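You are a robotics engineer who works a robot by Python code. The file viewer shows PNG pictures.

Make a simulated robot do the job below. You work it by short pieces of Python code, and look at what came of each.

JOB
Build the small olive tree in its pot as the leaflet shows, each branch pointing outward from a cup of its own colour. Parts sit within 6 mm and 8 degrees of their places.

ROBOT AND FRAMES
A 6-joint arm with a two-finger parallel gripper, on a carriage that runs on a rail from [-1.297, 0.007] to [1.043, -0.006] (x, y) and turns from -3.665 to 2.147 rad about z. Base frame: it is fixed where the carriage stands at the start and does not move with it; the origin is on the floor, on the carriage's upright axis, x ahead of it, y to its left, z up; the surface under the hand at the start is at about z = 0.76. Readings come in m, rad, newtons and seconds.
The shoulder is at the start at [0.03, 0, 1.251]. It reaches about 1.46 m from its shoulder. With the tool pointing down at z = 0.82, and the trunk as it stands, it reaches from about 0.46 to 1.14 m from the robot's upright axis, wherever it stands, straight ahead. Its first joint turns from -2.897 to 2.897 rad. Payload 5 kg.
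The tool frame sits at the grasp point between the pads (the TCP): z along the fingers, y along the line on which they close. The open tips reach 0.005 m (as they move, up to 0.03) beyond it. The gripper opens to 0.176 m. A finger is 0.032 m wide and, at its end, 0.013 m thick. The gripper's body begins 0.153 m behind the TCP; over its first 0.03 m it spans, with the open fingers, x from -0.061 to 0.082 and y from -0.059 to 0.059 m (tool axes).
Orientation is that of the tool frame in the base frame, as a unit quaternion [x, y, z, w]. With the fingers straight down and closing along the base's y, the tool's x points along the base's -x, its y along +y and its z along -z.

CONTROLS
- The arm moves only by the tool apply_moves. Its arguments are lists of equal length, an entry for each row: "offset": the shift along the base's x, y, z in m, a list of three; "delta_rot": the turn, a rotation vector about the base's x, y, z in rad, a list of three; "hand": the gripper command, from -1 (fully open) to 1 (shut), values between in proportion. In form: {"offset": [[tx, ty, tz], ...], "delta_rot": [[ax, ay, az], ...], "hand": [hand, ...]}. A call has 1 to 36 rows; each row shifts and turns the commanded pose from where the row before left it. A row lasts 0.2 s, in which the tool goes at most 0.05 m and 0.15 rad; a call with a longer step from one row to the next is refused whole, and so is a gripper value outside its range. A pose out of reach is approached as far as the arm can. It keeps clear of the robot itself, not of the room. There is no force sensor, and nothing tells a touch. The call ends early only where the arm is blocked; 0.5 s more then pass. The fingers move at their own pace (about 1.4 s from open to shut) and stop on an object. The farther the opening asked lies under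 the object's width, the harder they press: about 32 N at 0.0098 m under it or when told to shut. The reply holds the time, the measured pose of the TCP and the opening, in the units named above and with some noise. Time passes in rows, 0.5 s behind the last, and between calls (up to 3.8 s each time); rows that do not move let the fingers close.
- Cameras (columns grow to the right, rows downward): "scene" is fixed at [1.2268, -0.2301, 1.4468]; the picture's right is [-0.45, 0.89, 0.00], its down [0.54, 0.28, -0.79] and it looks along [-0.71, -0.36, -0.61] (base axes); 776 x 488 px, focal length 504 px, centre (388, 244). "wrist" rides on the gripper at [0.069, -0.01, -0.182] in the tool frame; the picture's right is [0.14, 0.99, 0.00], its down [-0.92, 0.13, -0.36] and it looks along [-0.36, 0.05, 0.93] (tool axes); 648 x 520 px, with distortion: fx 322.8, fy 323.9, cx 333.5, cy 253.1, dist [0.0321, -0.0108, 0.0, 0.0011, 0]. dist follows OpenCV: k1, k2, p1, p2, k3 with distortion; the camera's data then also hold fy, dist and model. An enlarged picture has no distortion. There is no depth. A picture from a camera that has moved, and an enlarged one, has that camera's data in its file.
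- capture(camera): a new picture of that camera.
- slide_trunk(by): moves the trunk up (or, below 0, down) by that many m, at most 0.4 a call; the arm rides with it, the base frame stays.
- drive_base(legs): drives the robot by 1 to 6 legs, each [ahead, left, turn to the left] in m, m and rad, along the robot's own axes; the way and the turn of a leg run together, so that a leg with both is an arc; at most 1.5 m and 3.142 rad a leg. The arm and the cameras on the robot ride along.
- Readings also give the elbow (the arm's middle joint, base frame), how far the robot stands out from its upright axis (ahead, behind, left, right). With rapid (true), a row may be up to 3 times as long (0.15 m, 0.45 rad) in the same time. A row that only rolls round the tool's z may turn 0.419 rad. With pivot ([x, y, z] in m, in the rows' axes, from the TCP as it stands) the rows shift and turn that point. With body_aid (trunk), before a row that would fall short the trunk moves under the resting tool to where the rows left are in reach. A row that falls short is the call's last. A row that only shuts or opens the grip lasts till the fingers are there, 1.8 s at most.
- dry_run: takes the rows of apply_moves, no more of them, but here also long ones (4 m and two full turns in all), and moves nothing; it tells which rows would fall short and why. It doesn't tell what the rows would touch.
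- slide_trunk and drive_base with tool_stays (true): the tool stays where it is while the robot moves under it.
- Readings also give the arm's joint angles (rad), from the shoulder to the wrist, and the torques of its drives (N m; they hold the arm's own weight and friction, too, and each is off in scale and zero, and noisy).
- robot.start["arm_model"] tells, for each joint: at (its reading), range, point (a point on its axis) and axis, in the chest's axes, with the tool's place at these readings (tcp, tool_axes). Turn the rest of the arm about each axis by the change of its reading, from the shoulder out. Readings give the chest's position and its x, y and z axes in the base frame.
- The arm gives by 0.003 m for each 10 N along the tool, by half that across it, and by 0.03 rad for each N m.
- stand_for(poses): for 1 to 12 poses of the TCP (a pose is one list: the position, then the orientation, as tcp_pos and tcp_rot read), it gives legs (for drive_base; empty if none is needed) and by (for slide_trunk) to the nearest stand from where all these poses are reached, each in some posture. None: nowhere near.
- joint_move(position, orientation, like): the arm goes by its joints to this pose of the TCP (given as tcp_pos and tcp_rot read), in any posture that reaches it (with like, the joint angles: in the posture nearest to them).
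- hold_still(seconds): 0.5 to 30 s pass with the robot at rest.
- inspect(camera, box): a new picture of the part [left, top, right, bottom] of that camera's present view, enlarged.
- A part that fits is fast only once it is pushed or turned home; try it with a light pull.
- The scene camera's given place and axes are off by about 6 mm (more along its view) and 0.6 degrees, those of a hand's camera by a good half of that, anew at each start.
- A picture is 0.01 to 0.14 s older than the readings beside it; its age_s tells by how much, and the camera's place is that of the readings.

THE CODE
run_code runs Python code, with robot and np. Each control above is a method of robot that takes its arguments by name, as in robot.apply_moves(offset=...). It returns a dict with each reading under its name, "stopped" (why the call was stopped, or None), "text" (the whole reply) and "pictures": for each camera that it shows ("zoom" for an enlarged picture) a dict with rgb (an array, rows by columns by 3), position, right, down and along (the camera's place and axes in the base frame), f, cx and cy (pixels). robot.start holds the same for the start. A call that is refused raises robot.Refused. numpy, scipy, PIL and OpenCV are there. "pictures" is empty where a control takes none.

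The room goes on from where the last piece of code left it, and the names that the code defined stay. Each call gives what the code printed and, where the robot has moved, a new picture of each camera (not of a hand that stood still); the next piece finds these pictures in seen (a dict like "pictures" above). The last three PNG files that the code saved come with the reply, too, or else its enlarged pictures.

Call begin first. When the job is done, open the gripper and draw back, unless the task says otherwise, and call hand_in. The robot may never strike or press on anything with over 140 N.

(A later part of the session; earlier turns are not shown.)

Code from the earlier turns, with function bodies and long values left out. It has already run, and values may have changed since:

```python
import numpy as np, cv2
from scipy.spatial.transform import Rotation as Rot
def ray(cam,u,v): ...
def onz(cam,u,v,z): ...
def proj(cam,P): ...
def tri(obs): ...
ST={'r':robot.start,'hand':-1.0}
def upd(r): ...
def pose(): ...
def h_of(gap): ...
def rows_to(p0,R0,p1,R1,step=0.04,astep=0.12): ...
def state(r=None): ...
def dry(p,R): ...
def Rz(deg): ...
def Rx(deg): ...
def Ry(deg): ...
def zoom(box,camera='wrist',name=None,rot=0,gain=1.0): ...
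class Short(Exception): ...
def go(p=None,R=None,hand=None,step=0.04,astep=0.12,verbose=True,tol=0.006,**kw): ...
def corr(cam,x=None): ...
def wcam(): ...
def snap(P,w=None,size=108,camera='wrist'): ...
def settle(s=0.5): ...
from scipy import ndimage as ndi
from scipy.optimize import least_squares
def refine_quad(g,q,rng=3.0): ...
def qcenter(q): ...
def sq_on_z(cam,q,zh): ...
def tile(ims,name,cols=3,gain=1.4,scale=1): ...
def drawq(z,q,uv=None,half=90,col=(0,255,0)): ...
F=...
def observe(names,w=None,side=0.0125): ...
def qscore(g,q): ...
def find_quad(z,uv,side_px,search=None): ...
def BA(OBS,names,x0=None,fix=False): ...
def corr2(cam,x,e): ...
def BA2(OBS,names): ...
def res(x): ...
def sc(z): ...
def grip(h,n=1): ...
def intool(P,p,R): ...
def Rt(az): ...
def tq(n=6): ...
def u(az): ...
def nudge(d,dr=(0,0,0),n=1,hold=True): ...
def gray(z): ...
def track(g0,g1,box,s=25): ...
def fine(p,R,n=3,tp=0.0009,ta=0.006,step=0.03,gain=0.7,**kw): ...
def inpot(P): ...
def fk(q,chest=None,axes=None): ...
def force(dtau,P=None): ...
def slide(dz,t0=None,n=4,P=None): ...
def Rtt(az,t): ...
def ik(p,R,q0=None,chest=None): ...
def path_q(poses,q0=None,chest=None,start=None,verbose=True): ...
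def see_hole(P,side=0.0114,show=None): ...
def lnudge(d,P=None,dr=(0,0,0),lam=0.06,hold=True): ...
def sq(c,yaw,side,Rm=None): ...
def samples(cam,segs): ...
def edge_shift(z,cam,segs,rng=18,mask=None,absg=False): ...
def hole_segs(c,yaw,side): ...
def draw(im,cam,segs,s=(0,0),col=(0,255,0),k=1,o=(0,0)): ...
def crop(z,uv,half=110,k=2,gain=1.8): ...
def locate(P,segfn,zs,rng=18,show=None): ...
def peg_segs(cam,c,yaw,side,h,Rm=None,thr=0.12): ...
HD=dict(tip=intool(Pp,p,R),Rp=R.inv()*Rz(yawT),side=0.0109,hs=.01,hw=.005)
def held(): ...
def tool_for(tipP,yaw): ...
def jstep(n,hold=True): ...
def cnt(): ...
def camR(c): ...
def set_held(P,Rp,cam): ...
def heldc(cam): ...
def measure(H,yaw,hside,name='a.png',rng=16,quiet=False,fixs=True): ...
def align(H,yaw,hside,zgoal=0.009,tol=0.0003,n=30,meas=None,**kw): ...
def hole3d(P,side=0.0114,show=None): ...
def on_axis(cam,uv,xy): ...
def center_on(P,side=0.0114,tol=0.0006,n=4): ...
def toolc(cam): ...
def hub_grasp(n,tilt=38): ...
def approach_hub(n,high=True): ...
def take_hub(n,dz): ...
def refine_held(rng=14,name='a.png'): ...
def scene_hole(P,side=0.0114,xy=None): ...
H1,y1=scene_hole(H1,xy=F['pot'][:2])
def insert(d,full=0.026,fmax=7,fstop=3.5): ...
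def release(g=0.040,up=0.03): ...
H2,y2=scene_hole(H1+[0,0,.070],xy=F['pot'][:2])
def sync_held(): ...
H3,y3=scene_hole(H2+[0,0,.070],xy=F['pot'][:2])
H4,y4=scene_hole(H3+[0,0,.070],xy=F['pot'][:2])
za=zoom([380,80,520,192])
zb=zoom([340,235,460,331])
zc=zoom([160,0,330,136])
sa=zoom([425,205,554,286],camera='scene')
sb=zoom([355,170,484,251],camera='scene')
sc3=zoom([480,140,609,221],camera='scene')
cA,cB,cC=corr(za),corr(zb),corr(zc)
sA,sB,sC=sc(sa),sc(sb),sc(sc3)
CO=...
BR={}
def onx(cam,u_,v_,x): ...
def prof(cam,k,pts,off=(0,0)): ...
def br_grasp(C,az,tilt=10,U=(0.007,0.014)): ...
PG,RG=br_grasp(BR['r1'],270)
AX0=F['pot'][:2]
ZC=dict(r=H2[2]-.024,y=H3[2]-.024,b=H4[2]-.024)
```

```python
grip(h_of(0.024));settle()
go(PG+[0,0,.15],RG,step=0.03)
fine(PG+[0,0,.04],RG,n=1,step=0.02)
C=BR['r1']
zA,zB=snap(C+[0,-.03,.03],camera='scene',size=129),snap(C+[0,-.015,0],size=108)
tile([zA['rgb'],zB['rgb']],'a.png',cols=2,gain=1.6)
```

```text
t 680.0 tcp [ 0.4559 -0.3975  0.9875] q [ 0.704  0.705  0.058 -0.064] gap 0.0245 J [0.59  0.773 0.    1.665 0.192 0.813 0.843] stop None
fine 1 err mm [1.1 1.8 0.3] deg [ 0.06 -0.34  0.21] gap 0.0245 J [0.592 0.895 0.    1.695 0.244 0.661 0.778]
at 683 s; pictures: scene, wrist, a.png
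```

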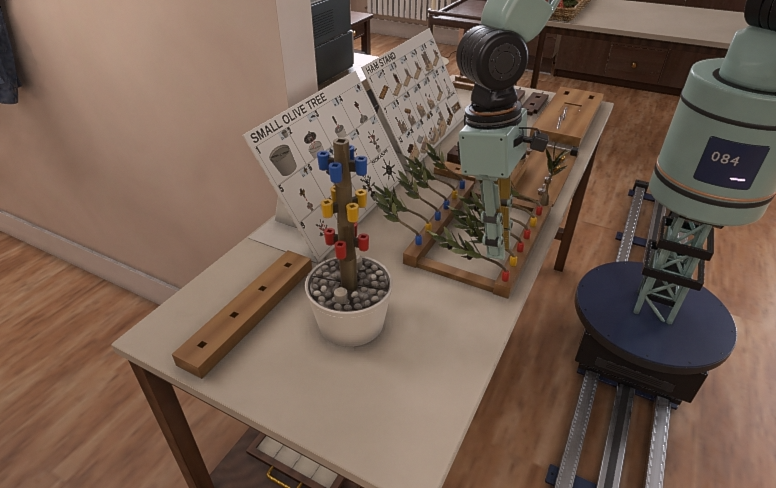

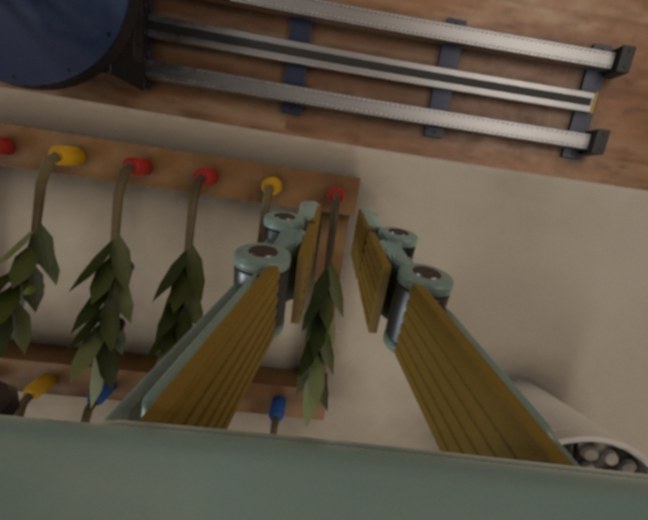

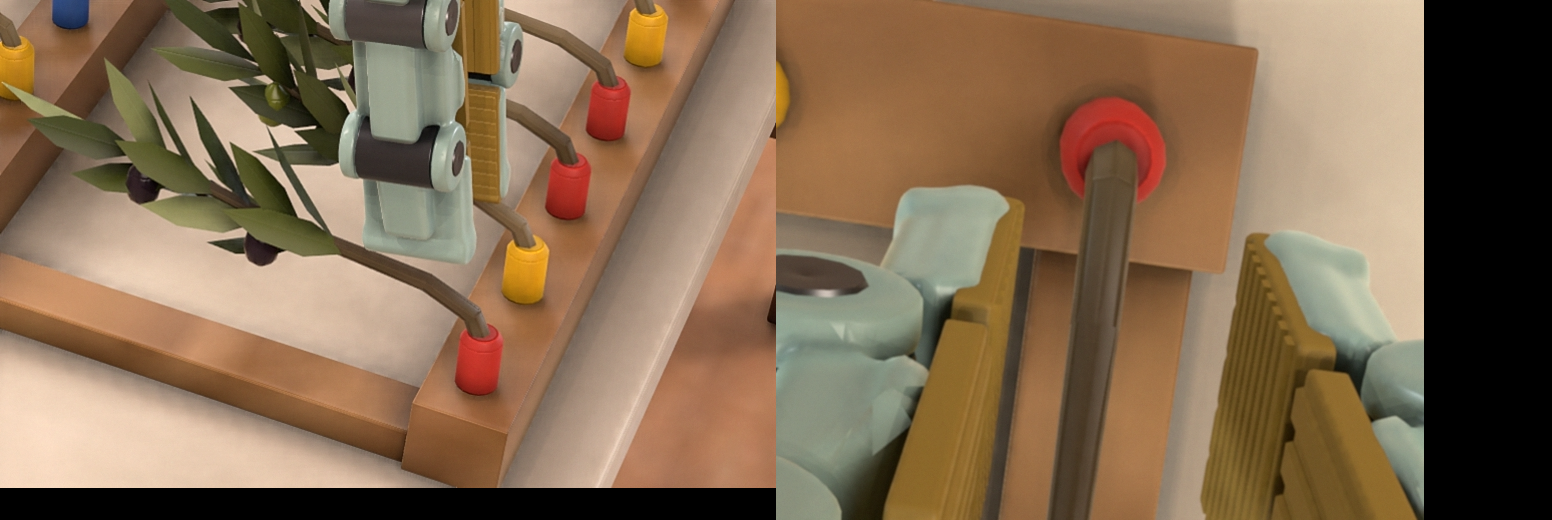

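```python
def colorness(rgb,col):
    a=ndi.gaussian_filter(rgb.astype(float),(1.0,1.0,0))+6;R_,G_,B_=a[...,0],a[...,1],a[...,2]
    return {'r':np.log(2*R_/(G_+B_)),'y':np.log((R_+G_)/(2*B_)),'b':np.log(B_/R_)}[col]
def shift_fit(g,P,N,rng=12,wt=None,absg=False):
    gy,gx=np.gradient(g);wt=np.ones(len(P))/len(P) if wt is None else wt
    def score(S):
        Q=P[None]+S[:,None];co=[Q[...,1].ravel(),Q[...,0].ravel()]
        d=(ndi.map_coordinates(gx,co,order=1).reshape(len(S),-1)*N[:,0]+ndi.map_coordinates(gy,co,order=1).reshape(len(S),-1)*N[:,1])
        if absg:d=np.abs(d)
        return (np.sign(d)*np.sqrt(np.abs(d)+1e-4)*np.minimum(1,np.abs(d)/0.01))@wt
    r=np.arange(-rng,rng+1);S=np.array([(a,b) for a in r for b in r],float);s=S[score(S).argmax()]
    r=np.arange(-1.2,1.21,.15);S=s+np.array([(a,b) for a in r for b in r]);sc_=score(S)
    return S[sc_.argmax()],sc_.max()
COL=dict(r=0.007,prof=[(-.010,1.),(.008,1.),(.0105,.8)])
STEM=np.array([(0,0,.009),(.0005,0,.012),(.004,0,.018),(.019,0,.025),(.051,0,.029)])
def outline(cam,C,Rb,prof=None,r=None,n=90):
    prof=prof or COL['prof'];r=r or COL['r'];th=np.linspace(0,2*np.pi,48,endpoint=False)
    X=np.concatenate([np.c_[r*k*np.cos(th),r*k*np.sin(th),np.full(48,z)] for z,k in prof])
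    uv=proj(cam,C+Rb.apply(X));h=uv[cv2.convexHull(uv.astype(np.float32),returnPoints=False)[:,0]];h=np.r_[h,h[:1]]
    s=np.r_[0,np.cumsum(np.linalg.norm(np.diff(h,axis=0),axis=1))];t=np.linspace(0,s[-1],n,endpoint=False)
    P=np.c_[np.interp(t,s,h[:,0]),np.interp(t,s,h[:,1])];T=np.roll(P,-1,0)-np.roll(P,1,0);N=np.c_[T[:,1],-T[:,0]];N/=np.linalg.norm(N,axis=1)[:,None]
    if (N*(P-P.mean(0))).sum()<0:N=-N
    return P,N
def segdist(P,L):
    D=[]
    for a,b in zip(L[:-1],L[1:]):
        t=np.clip((P-a)@(b-a)/((b-a)@(b-a)+1e-9),0,1);D.append(np.linalg.norm(P-a-t[:,None]*(b-a),axis=1))
    return np.min(D,0)
def collar_pts(cam,C,Rb,**kw):
    P,N=outline(cam,C,Rb,**kw);k=cam['f']/((C-cam['position'])@cam['along'])
    m=segdist(P,proj(cam,C+Rb.apply(STEM)))>0.0045*k
    return P[m],N[m]
def fit_collar(z,cam,C,Rb,col,rng=14,**kw):
    P,N=collar_pts(cam,C,Rb,**kw);s,q=shift_fit(-colorness(z['rgb'],col),P,N,rng)
    return proj(cam,C)[0]+s,q,P+s
def dots(im,P,o,k=2,col=(0,255,0)):
    for a in (P-o+.5)*k-.5: cv2.circle(im,(int(round(a[0]*16)),int(round(a[1]*16))),14,col,-1,cv2.LINE_AA,4)
Rb=Rz(270);ims=[];obs=[]
for z,cam in((zB,corr(zB)),(zA,sc(zA))):
    print([(r,round(fit_collar(z,cam,C,Rb,'r',r=r)[1],3)) for r in(.0064,.0066,.0068,.007,.0072)])
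    uv,q,P=fit_collar(z,cam,C,Rb,'r');obs.append((cam,*uv));im,o=crop(z,uv,half=70,k=3);dots(im,P,o,3);ims.append(im)
C1,e=tri(obs);print(C1,e)
print([(l,round(fit_collar(zA,sc(zA),C1,Rb*Ry(l),'r')[1],3)) for l in range(-2,8)])
cw=corr(zB);a_,b_=onz(cw,1110-776,180,.819),onz(cw,1082-776,500,.829);print(a_,b_,np.degrees(np.arctan2(*(b_-a_)[1::-1])))
tile(ims,'a.png',gain=1)
```

```text
[(0.0064, np.float64(0.257)), (0.0066, np.float64(0.273)), (0.0068, np.float64(0.292)), (0.007, np.float64(0.296)), (0.0072, np.float64(0.266))]
[(0.0064, np.float64(0.397)), (0.0066, np.float64(0.41)), (0.0068, np.float64(0.405)), (0.007, np.float64(0.388)), (0.0072, np.float64(0.356))]
[ 0.4545 -0.368   0.8012] [0.00045385100799296053, 0.0004538510079929178]
[(-2, np.float64(0.359)), (-1, np.float64(0.373)), (0, np.float64(0.388)), (1, np.float64(0.398)), (2, np.float64(0.405)), (3, np.float64(0.408)), (4, np.float64(0.407)), (5, np.float64(0.403)), (6, np.float64(0.396)), (7, np.float64(0.387))]
[ 0.4543 -0.3717  0.819 ] [ 0.456  -0.4111  0.829 ] -87.57717752018895
at 683 s; pictures: a.png
```

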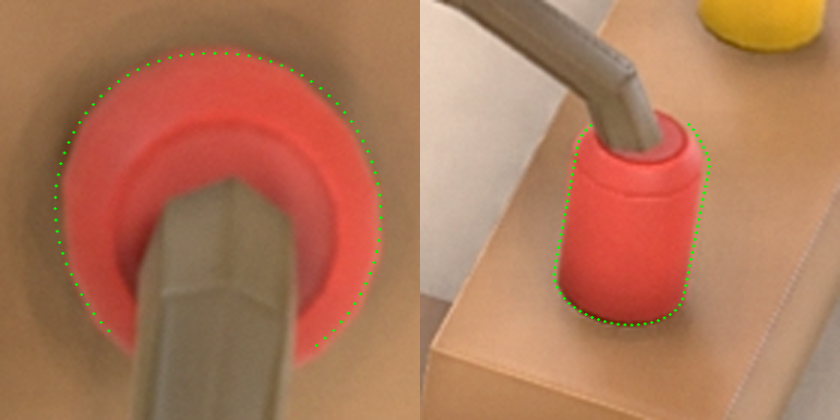

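```python
COL.update(r=0.00675,prof=[(-.010,1.),(.0062,1.),(.0105,.7)])
def br_frame(az,lean=0): return Rz(az)*Ry(lean)
RTB=Rtt(180,-10)           # tool orientation in the branch frame
def br_grasp(C,Rb,U=(0.007,0.014)):
    R=Rb*RTB;return np.array(C)+Rb.apply([U[0],0,U[1]])-R.apply([0.016,0,0.027]),R
def see_collar(C,Rb,col,show=None,scene=True):
    zB=snap(C+Rb.apply([.012,0,0]),size=108);cw=corr(zB);uv,q,P=fit_collar(zB,cw,C,Rb,col,rng=26)
    Cw=onz(cw,*uv,C[2])
    if show is not None: im,o=crop(zB,uv,half=110,k=2);dots(im,P,o,2);show.append(im)
    return Cw,q,cw,zB
def center_stem(C,Rb,col,n=8,dz=0.0):
    for i in range(n+1):
        Cw,q,cw,zB=see_collar(C,Rb,col);p,R=toolc(cw)
        pg,Rg=br_grasp(Cw+0.0004*Rb.apply([0,-1,0]),Rb);e=Rb.inv().apply(pg-p)
        print('to go (out,side,up)',(e*1000).round(1),'q %.2f'%q)
        if (abs(e[1])<0.0006 and abs(e[0]+(pg-p)[2]*0.057)<0.0012) or i==n: break
        dd=(pg-p)*[1,1,0]*0.6;nudge(dd)
    return Cw,(pg-p)[2]
Rb=br_frame(271.5,3.3);PG,RG=br_grasp(C1,Rb)
fine(PG+[0,0,.02],RG,n=1,step=0.01)
Cw,dz=center_stem(C1,Rb,'r')
slide(dz)
zA,zB=snap(C+[0,-.03,.03],camera='scene',size=129),snap(C+[0,-.015,0],size=108)
tile([zA['rgb'],zB['rgb']],'a.png',cols=2,gain=1.6)
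```

```text
fine 1 err mm [-1.2  0.6  0.5] deg [ 0.09  0.12 -0.43] gap 0.0245 J [0.613 0.937 0.    1.658 0.286 0.707 0.709]
to go (out,side,up) [  0.9   1.4 -19.1] q 0.30
to go (out,side,up) [  0.8   1.2 -18.9] q 0.30
to go (out,side,up) [  0.4   0.1 -19.4] q 0.30
at 689 s; pictures: scene, wrist, a.png
```

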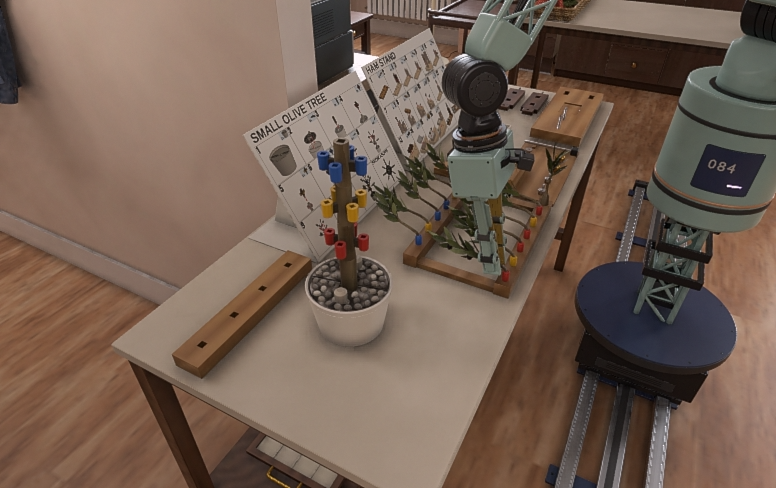

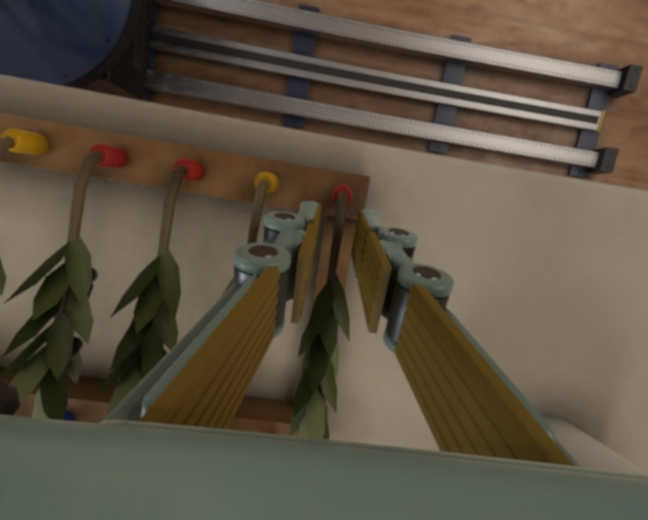

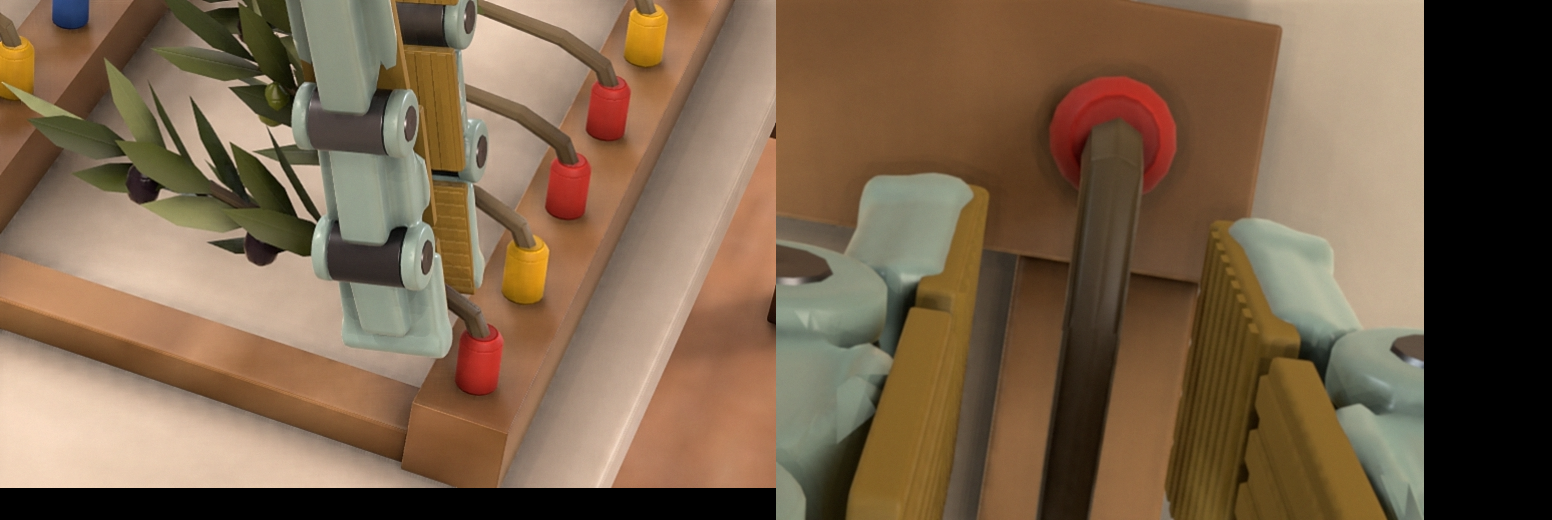

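```python
grip(h_of(0.011));settle()
grip(1.0);settle();state()
z1=snap(C+[0,-.015,0],size=108)
t0=tq(5)
for dz in(0.003,0.005,0.008,0.008,0.012):
    f=slide(dz,t0,n=3)
    if np.linalg.norm(f)>7:break
zA,zB=snap(C+[0,-.02,.04],camera='scene',size=129),snap(C+[0,-.015,0.036],size=108)
tile([zA['rgb'],z1['rgb'],zB['rgb']],'a.png',cols=2,gain=1.6)
```

```text
t 691.4 tcp [ 0.4554 -0.3981  0.839 ] q [ 0.696  0.709  0.08  -0.083] gap 0.0062 J [0.613 0.937 0.    1.656 0.288 0.707 0.71 ] stop None
dz 3.0 [ 0.4553 -0.3971  0.8406] F [-0.6  0.6 -0.9]
dz 5.0 [ 0.4553 -0.3983  0.8448] F [-0.6  0.5 -1.5]
dz 8.0 [ 0.455  -0.3984  0.8536] F [-1.6  0.3 -0.7]
dz 8.0 [ 0.454  -0.3972  0.8613] F [-0.9  0.6 -2.1]
dz 12.0 [ 0.4554 -0.3981  0.8741] F [-0.9  0.3 -1.1]
at 705 s; pictures: scene, wrist, a.png
```

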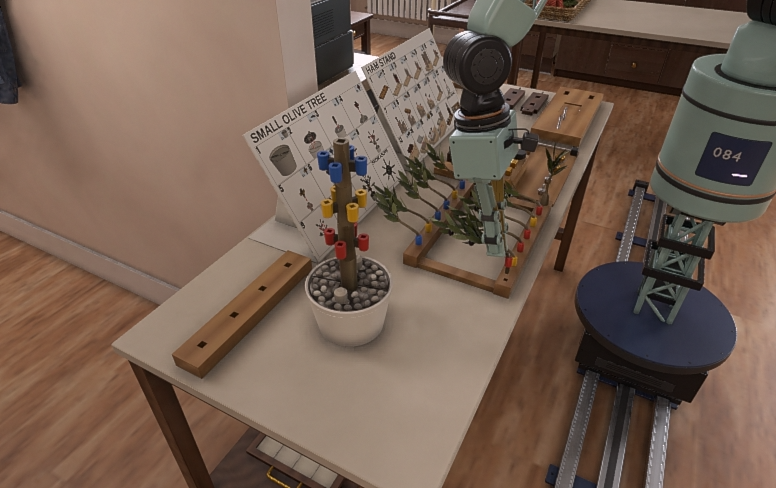

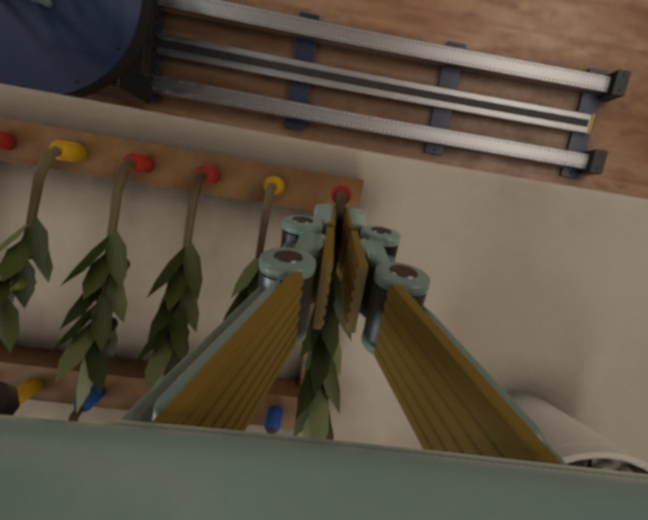

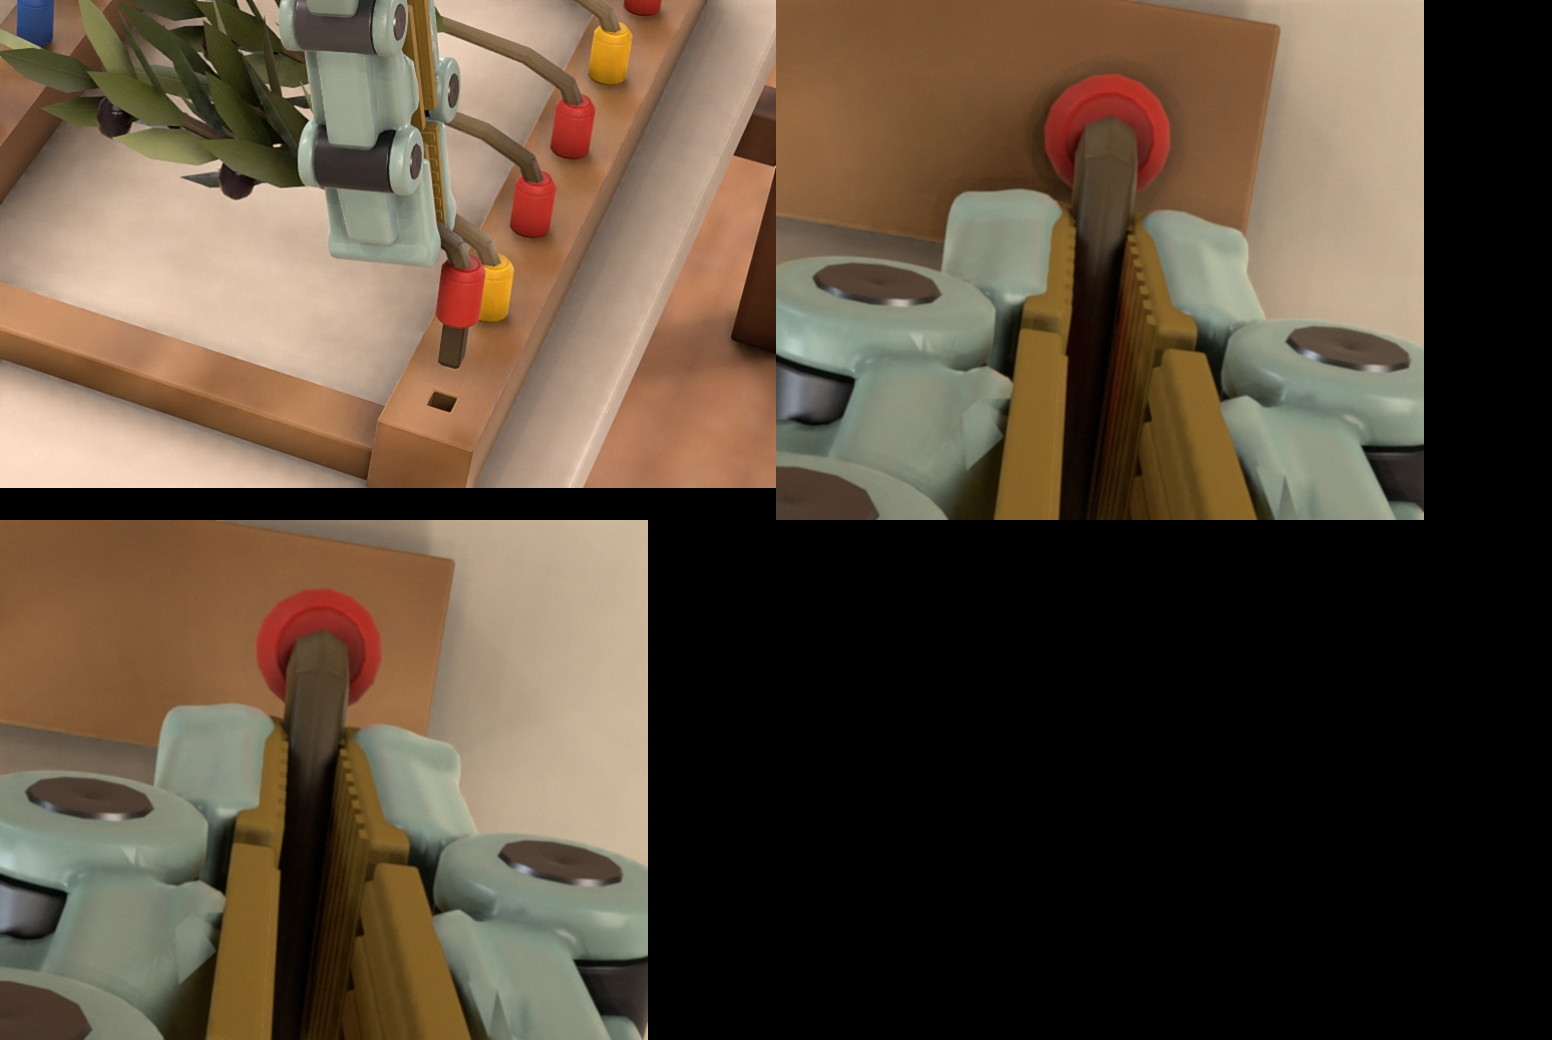

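```python
def hold_branch(Rb,col):
    """first guess of the branch's pose in the hand camera's frame"""
    cw=corr(wcam());p,R=toolc(cw);Rb=R*RTB.inv()
    C=p+R.apply([0.016,0,0.027])-Rb.apply([.007,0,.014])
    zB=snap(C+Rb.apply([.012,0,0]),size=108);cw=corr(zB);p,R=toolc(cw);Rb=R*RTB.inv();C=p+R.apply([0.016,0,0.027])-Rb.apply([.007,0,.014])
    uv,q,P=fit_collar(zB,cw,C,Rb,col,rng=22);o,dd=ray(cw,*uv);C2=o+dd*((C-o)@dd)
    print('collar vs nominal',(Rb.inv().apply(C2-C)*1000).round(2),'q %.2f'%q)
    HD.update(col=col);set_branch(C2,Rb,cw)
def set_branch(C,Rb,cw):
    Rc=camR(cw);HD['Cc']=Rc.inv().apply(C-cw['position']);HD['Rbc']=Rc.inv()*Rb
    p,R=toolc(cw);HD['Ct']=intool(C,p,R);HD['Rbt']=R.inv()*Rb
def branch(cw):
    Rc=camR(cw);return cw['position']+Rc.apply(HD['Cc']),Rc*HD['Rbc']
def tool_for_branch(C,Rb):
    R=Rb*HD['Rbt'].inv();return np.array(C)-R.apply(HD['Ct']),R
def move_branch(C,az,step=0.03,astep=0.1,fine_=False,**kw):
    p,R=tool_for_branch(C,Rz(az))
    if fine_: fine(p,R,n=1,step=step)
    else: go(p,R,step=step,astep=astep,verbose=False,**kw);settle()
hold_branch(Rb,'r')
p,R=pose();go(p+[0,0,.14],R,step=0.03)
SPOT=np.array([0.42,-0.37,1.0]);move_branch(SPOT,275);cw=corr(wcam());v1=(snap(branch(cw)[0]-[0,0,.01],camera='scene',size=129),cw)
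move_branch(SPOT,195);cw=corr(wcam());v2=(snap(branch(cw)[0]-[0,0,.01],camera='scene',size=129),cw);state()
ims=[]
for z,cw in(v1,v2):
    C_,Rb_=branch(cw);im,o=crop(z,proj(sc(z),C_-[0,0,.01])[0],half=80,k=4);ims.append(im)
tile(ims,'a.png',gain=1)
```

```text
collar vs nominal [-0.39 -0.22 -0.02] q 0.33
t 707.0 tcp [ 0.4543 -0.3991  1.0139] q [ 0.693  0.712  0.081 -0.083] gap 0.0062 J [0.614 0.773 0.    1.635 0.243 0.888 0.768] stop None
t 712.3 tcp [ 0.3932 -0.3791  1.0391] q [ 0.988  0.13   0.087 -0.014] gap 0.0062 J [0.618 0.59  0.    1.983 0.305 0.475 2.002] stop None
at 712 s; pictures: scene, wrist, a.png
```

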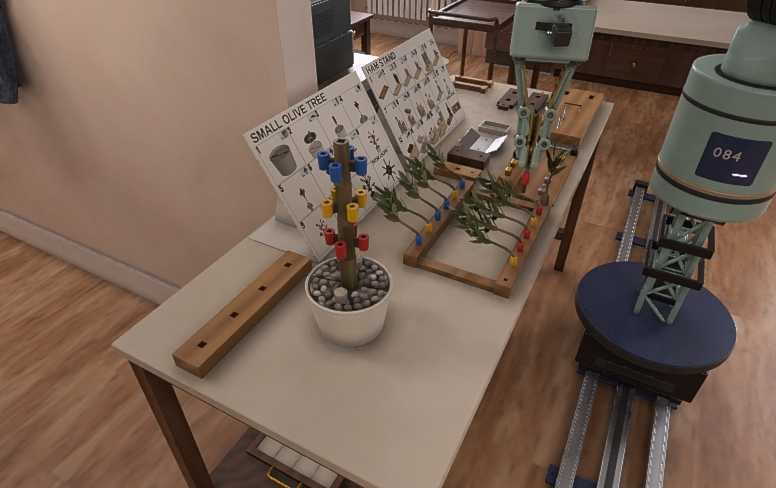

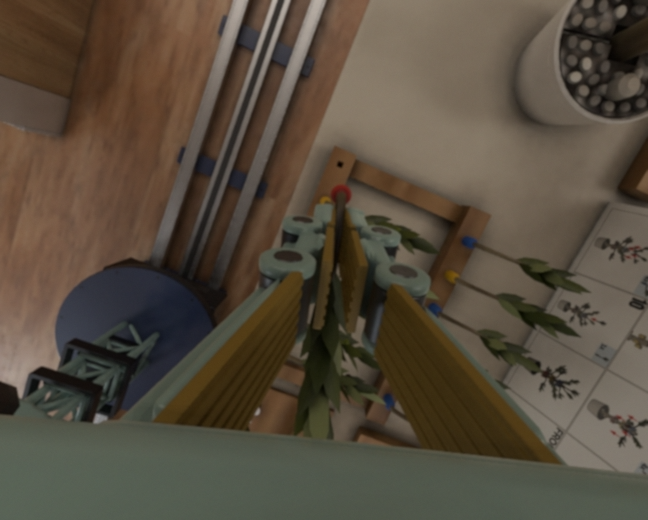

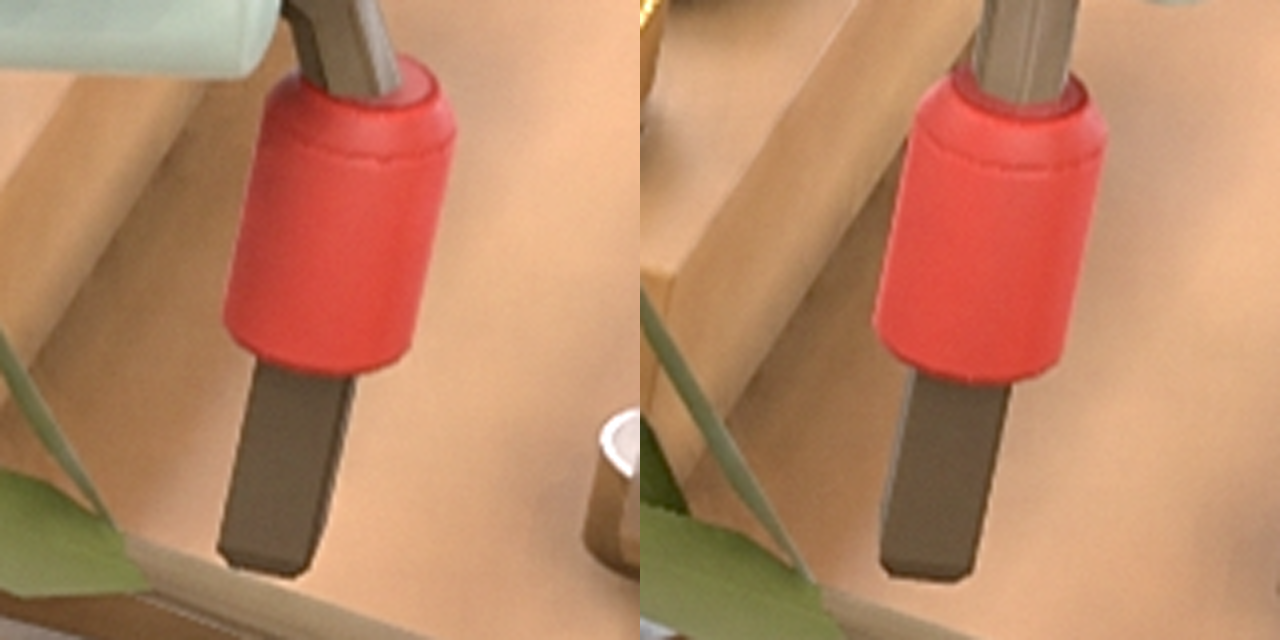

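```python
from scipy.optimize import minimize
PEG=dict(side=0.007,L=0.030,ch=0.0012)
def hull_pts(uv,n):
    h=uv[cv2.convexHull(uv.astype(np.float32),returnPoints=False)[:,0]];h=np.r_[h,h[:1]]
    s=np.r_[0,np.cumsum(np.linalg.norm(np.diff(h,axis=0),axis=1))];t=np.linspace(0,s[-1],n,endpoint=False)
    f=lambda t:np.c_[np.interp(t%s[-1],s,h[:,0]),np.interp(t%s[-1],s,h[:,1])]
    P=f(t);T=f(t+.5)-f(t-.5);N=np.c_[T[:,1],-T[:,0]];N/=np.linalg.norm(N,axis=1)[:,None]
    if (N*(P-P.mean(0))).sum()<0:N=-N
    return P,N
def inside(P,poly,margin=0):
    h=cv2.convexHull(np.asarray(poly,np.float32));return np.array([cv2.pointPolygonTest(h,(float(a),float(b)),True)>-margin for a,b in P])
def peg_pts(cam,C,Rb,side=None,L=None,top=-.008):
    side=side or PEG['side'];L=L or PEG['L'];ch=PEG['ch']
    X=np.r_[sq([0,0,top],0,side),sq([0,0,-L+ch],0,side),sq([0,0,-L],0,side-2*ch)]
    P,N=hull_pts(proj(cam,C+Rb.apply(X)),80);m=~inside(P,outline(cam,C,Rb)[0],3)
    return P[m],N[m]
def sat(d): return np.sign(d)*np.sqrt(np.abs(d)+1e-4)*np.minimum(1,np.abs(d)/0.01)
def fit_branch(z,cam,C,Rb,col,rng=12,rot=True,mask=None,show=None,**kw):
    gs=[-colorness(z['rgb'],col),np.log(ndi.gaussian_filter(z['rgb'].astype(float).max(2),1.0)+12)]
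    sets=[collar_pts(cam,C,Rb),peg_pts(cam,C,Rb,**kw)];G=[np.gradient(g) for g in gs]
    if mask is not None: sets=[(P[mask(P)],N[mask(P)]) for P,N in sets]
    piv=proj(cam,C)[0];ntot=sum(len(P) for P,N in sets)
    if ntot<15: return None
    def score(S,th,parts=False):
        c,s=np.cos(th),np.sin(th);M=np.array([[c,-s],[s,c]]);t=[]
        for k,((P,N),(gy,gx)) in enumerate(zip(sets,G)):
            Q=((P-piv)@M.T+piv)[None]+S[:,None];co=[Q[...,1].ravel(),Q[...,0].ravel()]
            d=ndi.map_coordinates(gx,co,order=1).reshape(len(S),-1)*N[:,0]+ndi.map_coordinates(gy,co,order=1).reshape(len(S),-1)*N[:,1]
            t.append(sat(d).sum(1))
        return [float(t[k][0]/max(1,len(sets[k][0]))) for k in(0,1)] if parts else (t[0]+t[1])/ntot
    r=np.arange(-rng,rng+1);S=np.array([(a,b) for a in r for b in r],float);best=(-9,)
    for th in (np.radians([-3,-1.5,0,1.5,3]) if rot else [0]):
        v=score(S,th)
        if v.max()>best[0]:best=(v.max(),S[v.argmax()],th)
    x=np.r_[best[1],best[2]*50]
    o=minimize(lambda x:-score(x[None,:2],x[2]/50 if rot else 0)[0],x,method='Nelder-Mead',options=dict(initial_simplex=x+np.r_[np.zeros((1,3)),np.eye(3)*.7],xatol=.02,fatol=1e-5))
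    s,th=o.x[:2],(o.x[2]/50 if rot else 0);q=score(s[None],th,True)
    if show is not None:
        c,s_=np.cos(th),np.sin(th);M=np.array([[c,-s_],[s_,c]])
        im,o2=crop(z,proj(cam,C-[0,0,.015])[0],half=110,k=2)
        for P,N in sets: dots(im,(P-piv)@M.T+piv+s,o2,2)
        show.append(im)
    tip=proj(cam,C+Rb.apply([0,0,-PEG['L']]))[0];c,s_=np.cos(th),np.sin(th)
    return dict(uvc=piv+s,uvt=(tip-piv)@np.array([[c,-s_],[s_,c]]).T+piv+s,th=th,q=q,n=[len(P) for P,N in sets])
for z,cw in(v1,v2):
    C_,Rb_=branch(cw)
    print([(L,np.round(fit_branch(z,sc(z),C_,Rb_,'r',L=L)['q'],3)) for L in(.028,.029,.030,.031)])
    print([(L,np.round(fit_branch(z,sc(z),C_,Rb_,'r',side=L)['q'],3)) for L in(.0066,.0068,.007,.0072)])
```

```text
[(0.028, array([0.406, 0.354])), (0.029, array([0.399, 0.453])), (0.03, array([0.406, 0.47 ])), (0.031, array([0.357, 0.43 ]))]
[(0.0066, array([0.408, 0.501])), (0.0068, array([0.407, 0.492])), (0.007, array([0.406, 0.47 ])), (0.0072, array([0.404, 0.435]))]
[(0.028, array([0.395, 0.287])), (0.029, array([0.392, 0.415])), (0.03, array([0.389, 0.406])), (0.031, array([0.379, 0.315]))]
[(0.0066, array([0.39 , 0.435])), (0.0068, array([0.389, 0.425])), (0.007, array([0.389, 0.406])), (0.0072, array([0.387, 0.379]))]
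at 712 s; pictures: none, as the robot has not moved
```

```python
PEG.update(side=0.0067,L=0.0297)
def solve_inhand(views,name='a.png'):
    ims=[];col=HD['col'];obs=[]
    for z,cw in views:
        C_,Rb_=branch(cw);f=fit_branch(z,sc(z),C_,Rb_,col,show=ims,rng=10);obs.append((sc(z),cw,f));print(' view q',np.round(f['q'],2),'th %.2f'%np.degrees(f['th']))
    cw=corr(wcam());zB=snap(branch(cw)[0]+branch(cw)[1].apply([.012,0,0]),size=108);cwB=corr(zB);C0,Rb0=branch(cwB)
    uvw,q,P=fit_collar(zB,cwB,C0,Rb0,col,rng=10);im,o=crop(zB,uvw);dots(im,P,o);ims.append(im)
    def model(x,cw):
        C,Rb=branch(cw);return C+Rb.apply(x[:3]),Rb*Rot.from_rotvec([x[3],x[4],0])
    def res(x):
        r=list((proj(cwB,model(x,cwB)[0])[0]-uvw)/0.5)
        for i,(cs,cw,f) in enumerate(obs):
            C,Rb=model(x,cw);e=x[5+3*i:8+3*i];a,b=proj(cs,np.array([C+e,C+e+Rb.apply([0,0,-PEG['L']])]))
            n=np.array([(b-a)[1],-(b-a)[0]]);n/=np.linalg.norm(n)
            r+=list((a-f['uvc'])/0.4)+[n@((b-a)-(f['uvt']-f['uvc']))/0.3]+list(e/0.0009)
        return np.r_[r,x[:3]/0.003,x[3:5]/0.06]
    s=least_squares(res,np.zeros(5+3*len(obs)),x_scale=0.001);x=s.x
    print('in-hand shift mm',(x[:3]*1000).round(2),'roll,pitch deg',np.degrees(x[3:5]).round(2),'hand errs',(x[5:]*1000).round(1),'cost %.1f'%s.cost,'wq %.2f'%q)
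    set_branch(*model(x,cwB),cwB);tile(ims,name,gain=1)
solve_inhand([v1,v2])
# --- tree model: joints 0..3 at the soil and the hub tops
Z0=F['pot'][2];ZJ=np.array([Z0,H1[2],H2[2],H3[2],H4[2]]);TY=12.0
CUPS={}
for col,j,azs in(('r',1,(0,90,180,270)),('y',2,(45,135,225,315)),('b',3,(0,90,180,270))):
    for a in azs: CUPS[col+str(a)]=(j,a)
TREE={'x':np.zeros(20),'filled':set()}
def hub_poses(x):
    P=np.r_[AX0,Z0];R=Rz(TY);out=[]
    for j in range(4):
        v=x[5*j:5*j+5];P=P+R.apply([v[0],v[1],0]);R=R*Rot.from_rotvec(v[2:5]);out.append((P,R));P=P+R.apply([0,0,ZJ[j+1]-ZJ[j]])
    return out
def feat(n,x=None,HP=None):
    HP=HP or hub_poses(TREE['x'] if x is None else x)
    if n=='top': P,R=HP[3];return P+R.apply([0,0,ZJ[4]-ZJ[3]]),R,0.0114
    j,a=CUPS[n];P,R=HP[j];return P+R.apply(0.029*u(a)+[0,0,ZJ[j+1]-ZJ[j]-0.0241]),R*Rz(a),0.0076
def occluders(cw=None):
    HP=hub_poses(TREE['x']);O=[]
    for j in range(4):
        P,R=HP[j];O.append(('hub%d'%j,P,P+R.apply([0,0,.0695]),[.0155,.0145,.0135,.0125][j]))
    for n in CUPS:
        P,R,_=feat(n,HP=HP);O.append((n,P-R.apply([0,0,.027]),P-R.apply([0,0,.0003]),.0092))
        for dz in(.009,.018): O.append((n+'arm',P+R.apply([-.02,0,-dz]),P+R.apply([-.005,0,-dz]),.0052))
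        if n in TREE['filled']:
            O.append((n+'col',P,P+R.apply([0,0,.03]),.0072));O.append((n+'st',P+R.apply([0,0,.028]),P+R.apply([.05,0,.04]),.006))
            O.append((n+'lv',P+R.apply([.06,0,.045]),P+R.apply(dict(r=[.16,0,.06],y=[.12,0,.075],b=[.09,0,.115])[n[0]]),.02))
    if cw is not None and 'Cc' in HD:
        C,Rb=branch(cw);p,R=toolc(cw)
        O.append(('hcol',C-Rb.apply([0,0,.010]),C+Rb.apply([0,0,.018]),.0072));O.append(('hpeg',C-Rb.apply([0,0,.030]),C,.005))
        for s in(-1,1):
            for xx in(-.009,0,.009):
                O.append(('fing',p+R.apply([xx,s*.010,.028]),p+R.apply([xx,s*.010,-.07]),.0085))
                O.append(('fing',p+R.apply([xx,s*.021,-.007]),p+R.apply([xx,s*.023,-.15]),.0125))
    return O
def visible(X,o,O,skip=()):
    X=np.atleast_2d(X);D=o-X;D/=np.linalg.norm(D,axis=1)[:,None];t=np.r_[np.arange(.0015,.06,.0015),np.arange(.06,.24,.003)]
    Q=X[:,None]+D[:,None]*t[None,:,None];vis=np.ones(len(X),bool);lim=np.linalg.norm(o-X,axis=1)[:,None]-0.01>t[None]
    for n,a,b,r in O:
        if n in skip: continue
        ab=b-a;s=(Q-a)@ab/(ab@ab);dd=np.linalg.norm(Q-a-s[...,None]*ab,axis=2)
        vis&=~((s>=0)&(s<=1)&(dd<r)&lim).any(1)
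    return vis
def hole_obs(z,cam,n,O,rng,show=None,off=np.zeros(3)):
    P,R,side=feat(n);P=P+off;Q=sq(P,0,side,R);X=[];Nn=[];I=[]
    for i in range(4):
        a,b=Q[i],Q[(i+1)%4];pa,pb,pc=proj(cam,np.array([a,b,P]));t=(pb-pa)/np.linalg.norm(pb-pa);nn=np.array([t[1],-t[0]]);nn*=np.sign(nn@(pa-pc))
        for f in np.linspace(.12,.88,12): X.append(a+(b-a)*f);Nn.append(nn);I.append(i)
    X,Nn,I=np.array(X),np.array(Nn),np.array(I);uv=proj(cam,X);H,W=z['rgb'].shape[:2]
    v=visible(X-off,cam['position']-off,O,skip=(n,'hub3') if n=='top' else (n,))&(uv[:,0]>12)&(uv[:,0]<W-12)&(uv[:,1]>12)&(uv[:,1]<H-12)
    c=np.bincount(I[v],minlength=4)
    if c[0]+c[2]<8 or c[1]+c[3]<8: return None
    g=np.log(ndi.gaussian_filter(z['rgb'].astype(float).max(2),1.0)+12)
    s,q=shift_fit(g,uv[v],Nn[v],rng);uvc=proj(cam,P)[0]+s
    if show is not None:
        im,o=crop(z,uvc,half=55 if cam['f']>2500 else 110,k=2 if cam['f']>2500 else 1);dots(im,uv[v]+s,o,2 if cam['f']>2500 else 1,(255,0,255));cv2.putText(im,'%s %.2f'%(n,q),(3,14),0,.5,(255,255,255),1);show.append(im)
    return dict(n=n,cam=cam,uv=uvc,q=q,frac=v.mean(),s=s)
def scene_tree(show=None,cw=None):
    O=occluders(cw);obs=[]
    zz=[snap(np.r_[AX0,z_],camera='scene',size=129) for z_ in(1.0,1.115)]
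    for n in list(CUPS)+['top']:
        if n in TREE['filled']: continue
        z=zz[0] if n[0] in'ry' else zz[1];o=hole_obs(z,sc(z),n,O,10,show)
        if o and o['q']>0.2: obs.append(o)
    return obs
PRI=np.tile([.0002,.0002,.012,.012,.015],4)
def fit_tree(obs):
    def res(x):
        HP=hub_poses(x);return np.r_[np.concatenate([(proj(o['cam'],feat(o['n'],HP=HP)[0])[0]-o['uv'])/0.4 for o in obs]),x/(PRI*np.tile([1,1,.4,.4,1],4))]
    s=least_squares(res,TREE['x'],x_scale=PRI,loss='soft_l1');TREE['x']=s.x
    print('tree resid px',(s.fun[:2*len(obs)]*.4).round(1));report_tree()
def report_tree(x=None):
    HP=hub_poses(TREE['x'] if x is None else x)
    print('  top off mm',((feat('top',HP=HP)[0]-np.r_[AX0,ZJ[4]])*1000).round(2),'leans deg',[np.degrees(R.apply([0,0,1])[:2]).round(2).tolist() for P,R in HP],'yaws',[round(R.as_euler('xyz',degrees=True)[2],1) for P,R in HP])
ims=[];SOBS=scene_tree(ims);fit_tree(SOBS);tile(ims,'b.png',cols=5,gain=1)
```

```text
view q [0.41 0.5 ] th 1.30
 view q [0.39 0.44] th 0.58
in-hand shift mm [ 0.01  0.01 -0.54] roll,pitch deg [ 0.38 -1.1 ] hand errs [-0.  -0.3  0.2  0.   0.6 -0.2] cost 0.4 wq 0.37
tree resid px [-0.1  0.   0.1  0.  -0.1  0.1  0.2 -0.1  0.2 -0.1 -0.  -0.1  0.  -0.  -0.1  0.7 -0.2  0.2  0.1 -0.7]
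  top off mm [-0.32 -0.18 -0.  ] leans deg [[-0.02, -0.05], [0.0, -0.07], [0.0, -0.05], [-0.07, 0.01]] yaws [np.float64(12.1), np.float64(12.1), np.float64(12.1), np.float64(12.4)]
at 712 s; pictures: a.png, b.png
```

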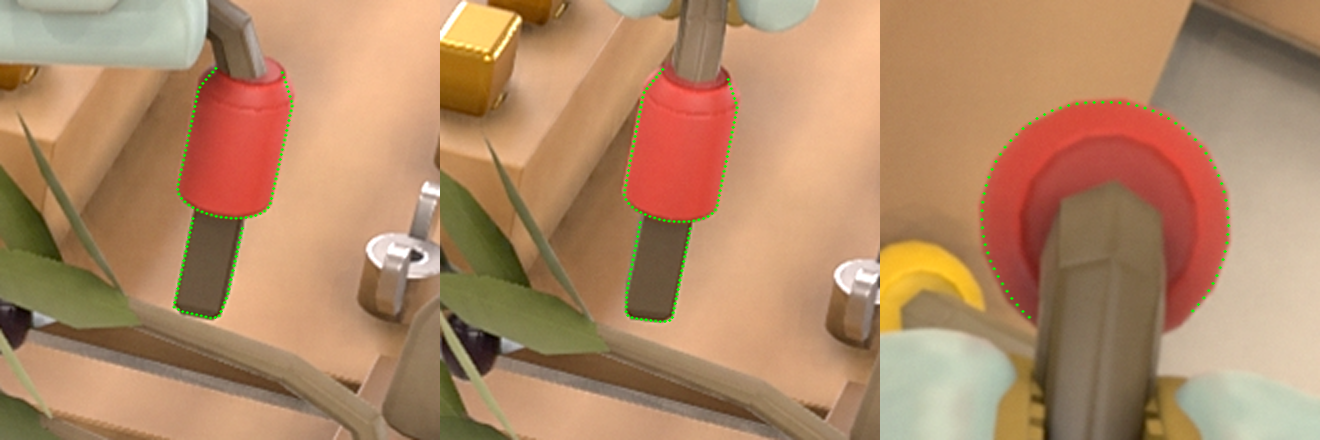

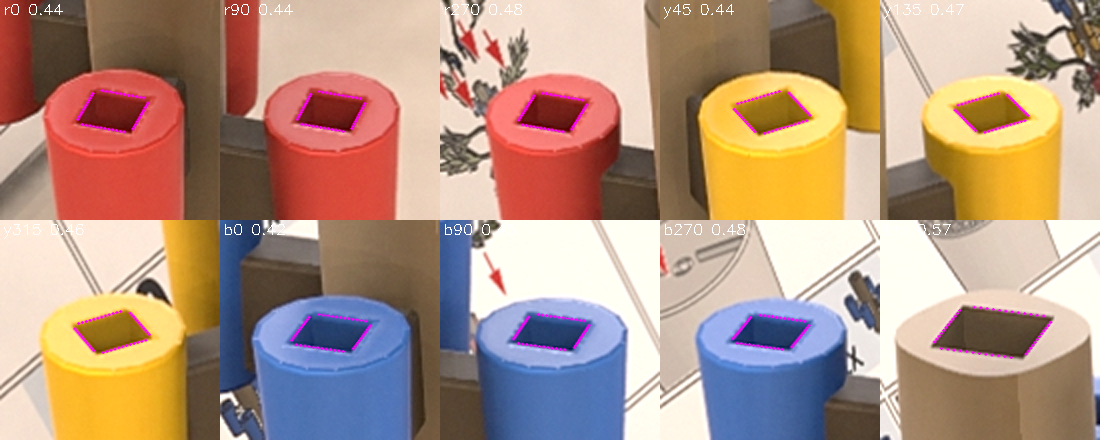

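```python
def baseX(): return ST['r']['robot x, y, heading'][0]
def drive_to(x):
    if abs(x-baseX())>0.02:
        r=upd(robot.drive_base(legs=[[float(x-baseX()),0,0]]))
        if r['stopped']: print(r['text']);raise Short()
        settle()
def cur_az():
    R=pose()[1];v=-R.apply([1,0,0]);a=np.degrees(np.arctan2(v[1],v[0]))
    q=ST['r']['joint angles'];est=270+np.degrees(np.pi/2-q[0]-q[6]-q[4]*np.cos(q[5]))
    return a+360*np.round((est-a)/360)
def turn_branch(C,az_to):
    a0=cur_az();n=int(np.ceil(abs(az_to-a0)/60)) or 1;C0=pose()[0]+pose()[1].apply(HD['Ct'])
    L=[tool_for_branch(C0+(np.array(C)-C0)*(i+1)/n,Rz(a0+(az_to-a0)*(i+1)/n)) for i in range(n)]
    o=path_q(L,verbose=False);assert all(x[3] and x[1]>0.1 for x in o),[(x[0].round(2),x[1:]) for x in o]
    for p,R in L: go(p,R,step=0.035,astep=0.13,verbose=False,tol=0.01)
    settle()
def unwrap_az(az):  # branch azimuth in the range that the last joint allows
    return (az-125)%360+125
def to_cup(n,zsafe=1.22,out=0.045,hover=0.012,bx=0.2):
    H,RH,_=feat(n);az=unwrap_az(RH.as_euler('xyz',degrees=True)[2])
    C0=pose()[0]+pose()[1].apply(HD['Ct'])
    turn_branch(np.r_[C0[:2],zsafe],cur_az())
    turn_branch([baseX()+AX0[0]-bx,-0.56,zsafe],270)
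    drive_to(bx)
    turn_branch(np.r_[(H+out*u(az))[:2],zsafe],az)
    p,R=tool_for_branch(H+out*u(az)+[0,0,PEG['L']+hover],RH);go(p,R,step=0.025);settle()
    return az
print(cur_az())
az=to_cup('r90')
zA=snap(feat('r90')[0]+[0,0.02,.03],camera='scene',size=160);tile([zA['rgb']],'a.png')
```

```text
194.9657890057306
t 732.6 tcp [ 0.6482 -0.4928  1.0462] q [ 0.777 -0.622  0.078  0.057] gap 0.0062 J [ 0.827  0.482  0.     2.217 -0.325  0.284 -2.314] stop None
at 733 s; pictures: scene, wrist, a.png
```

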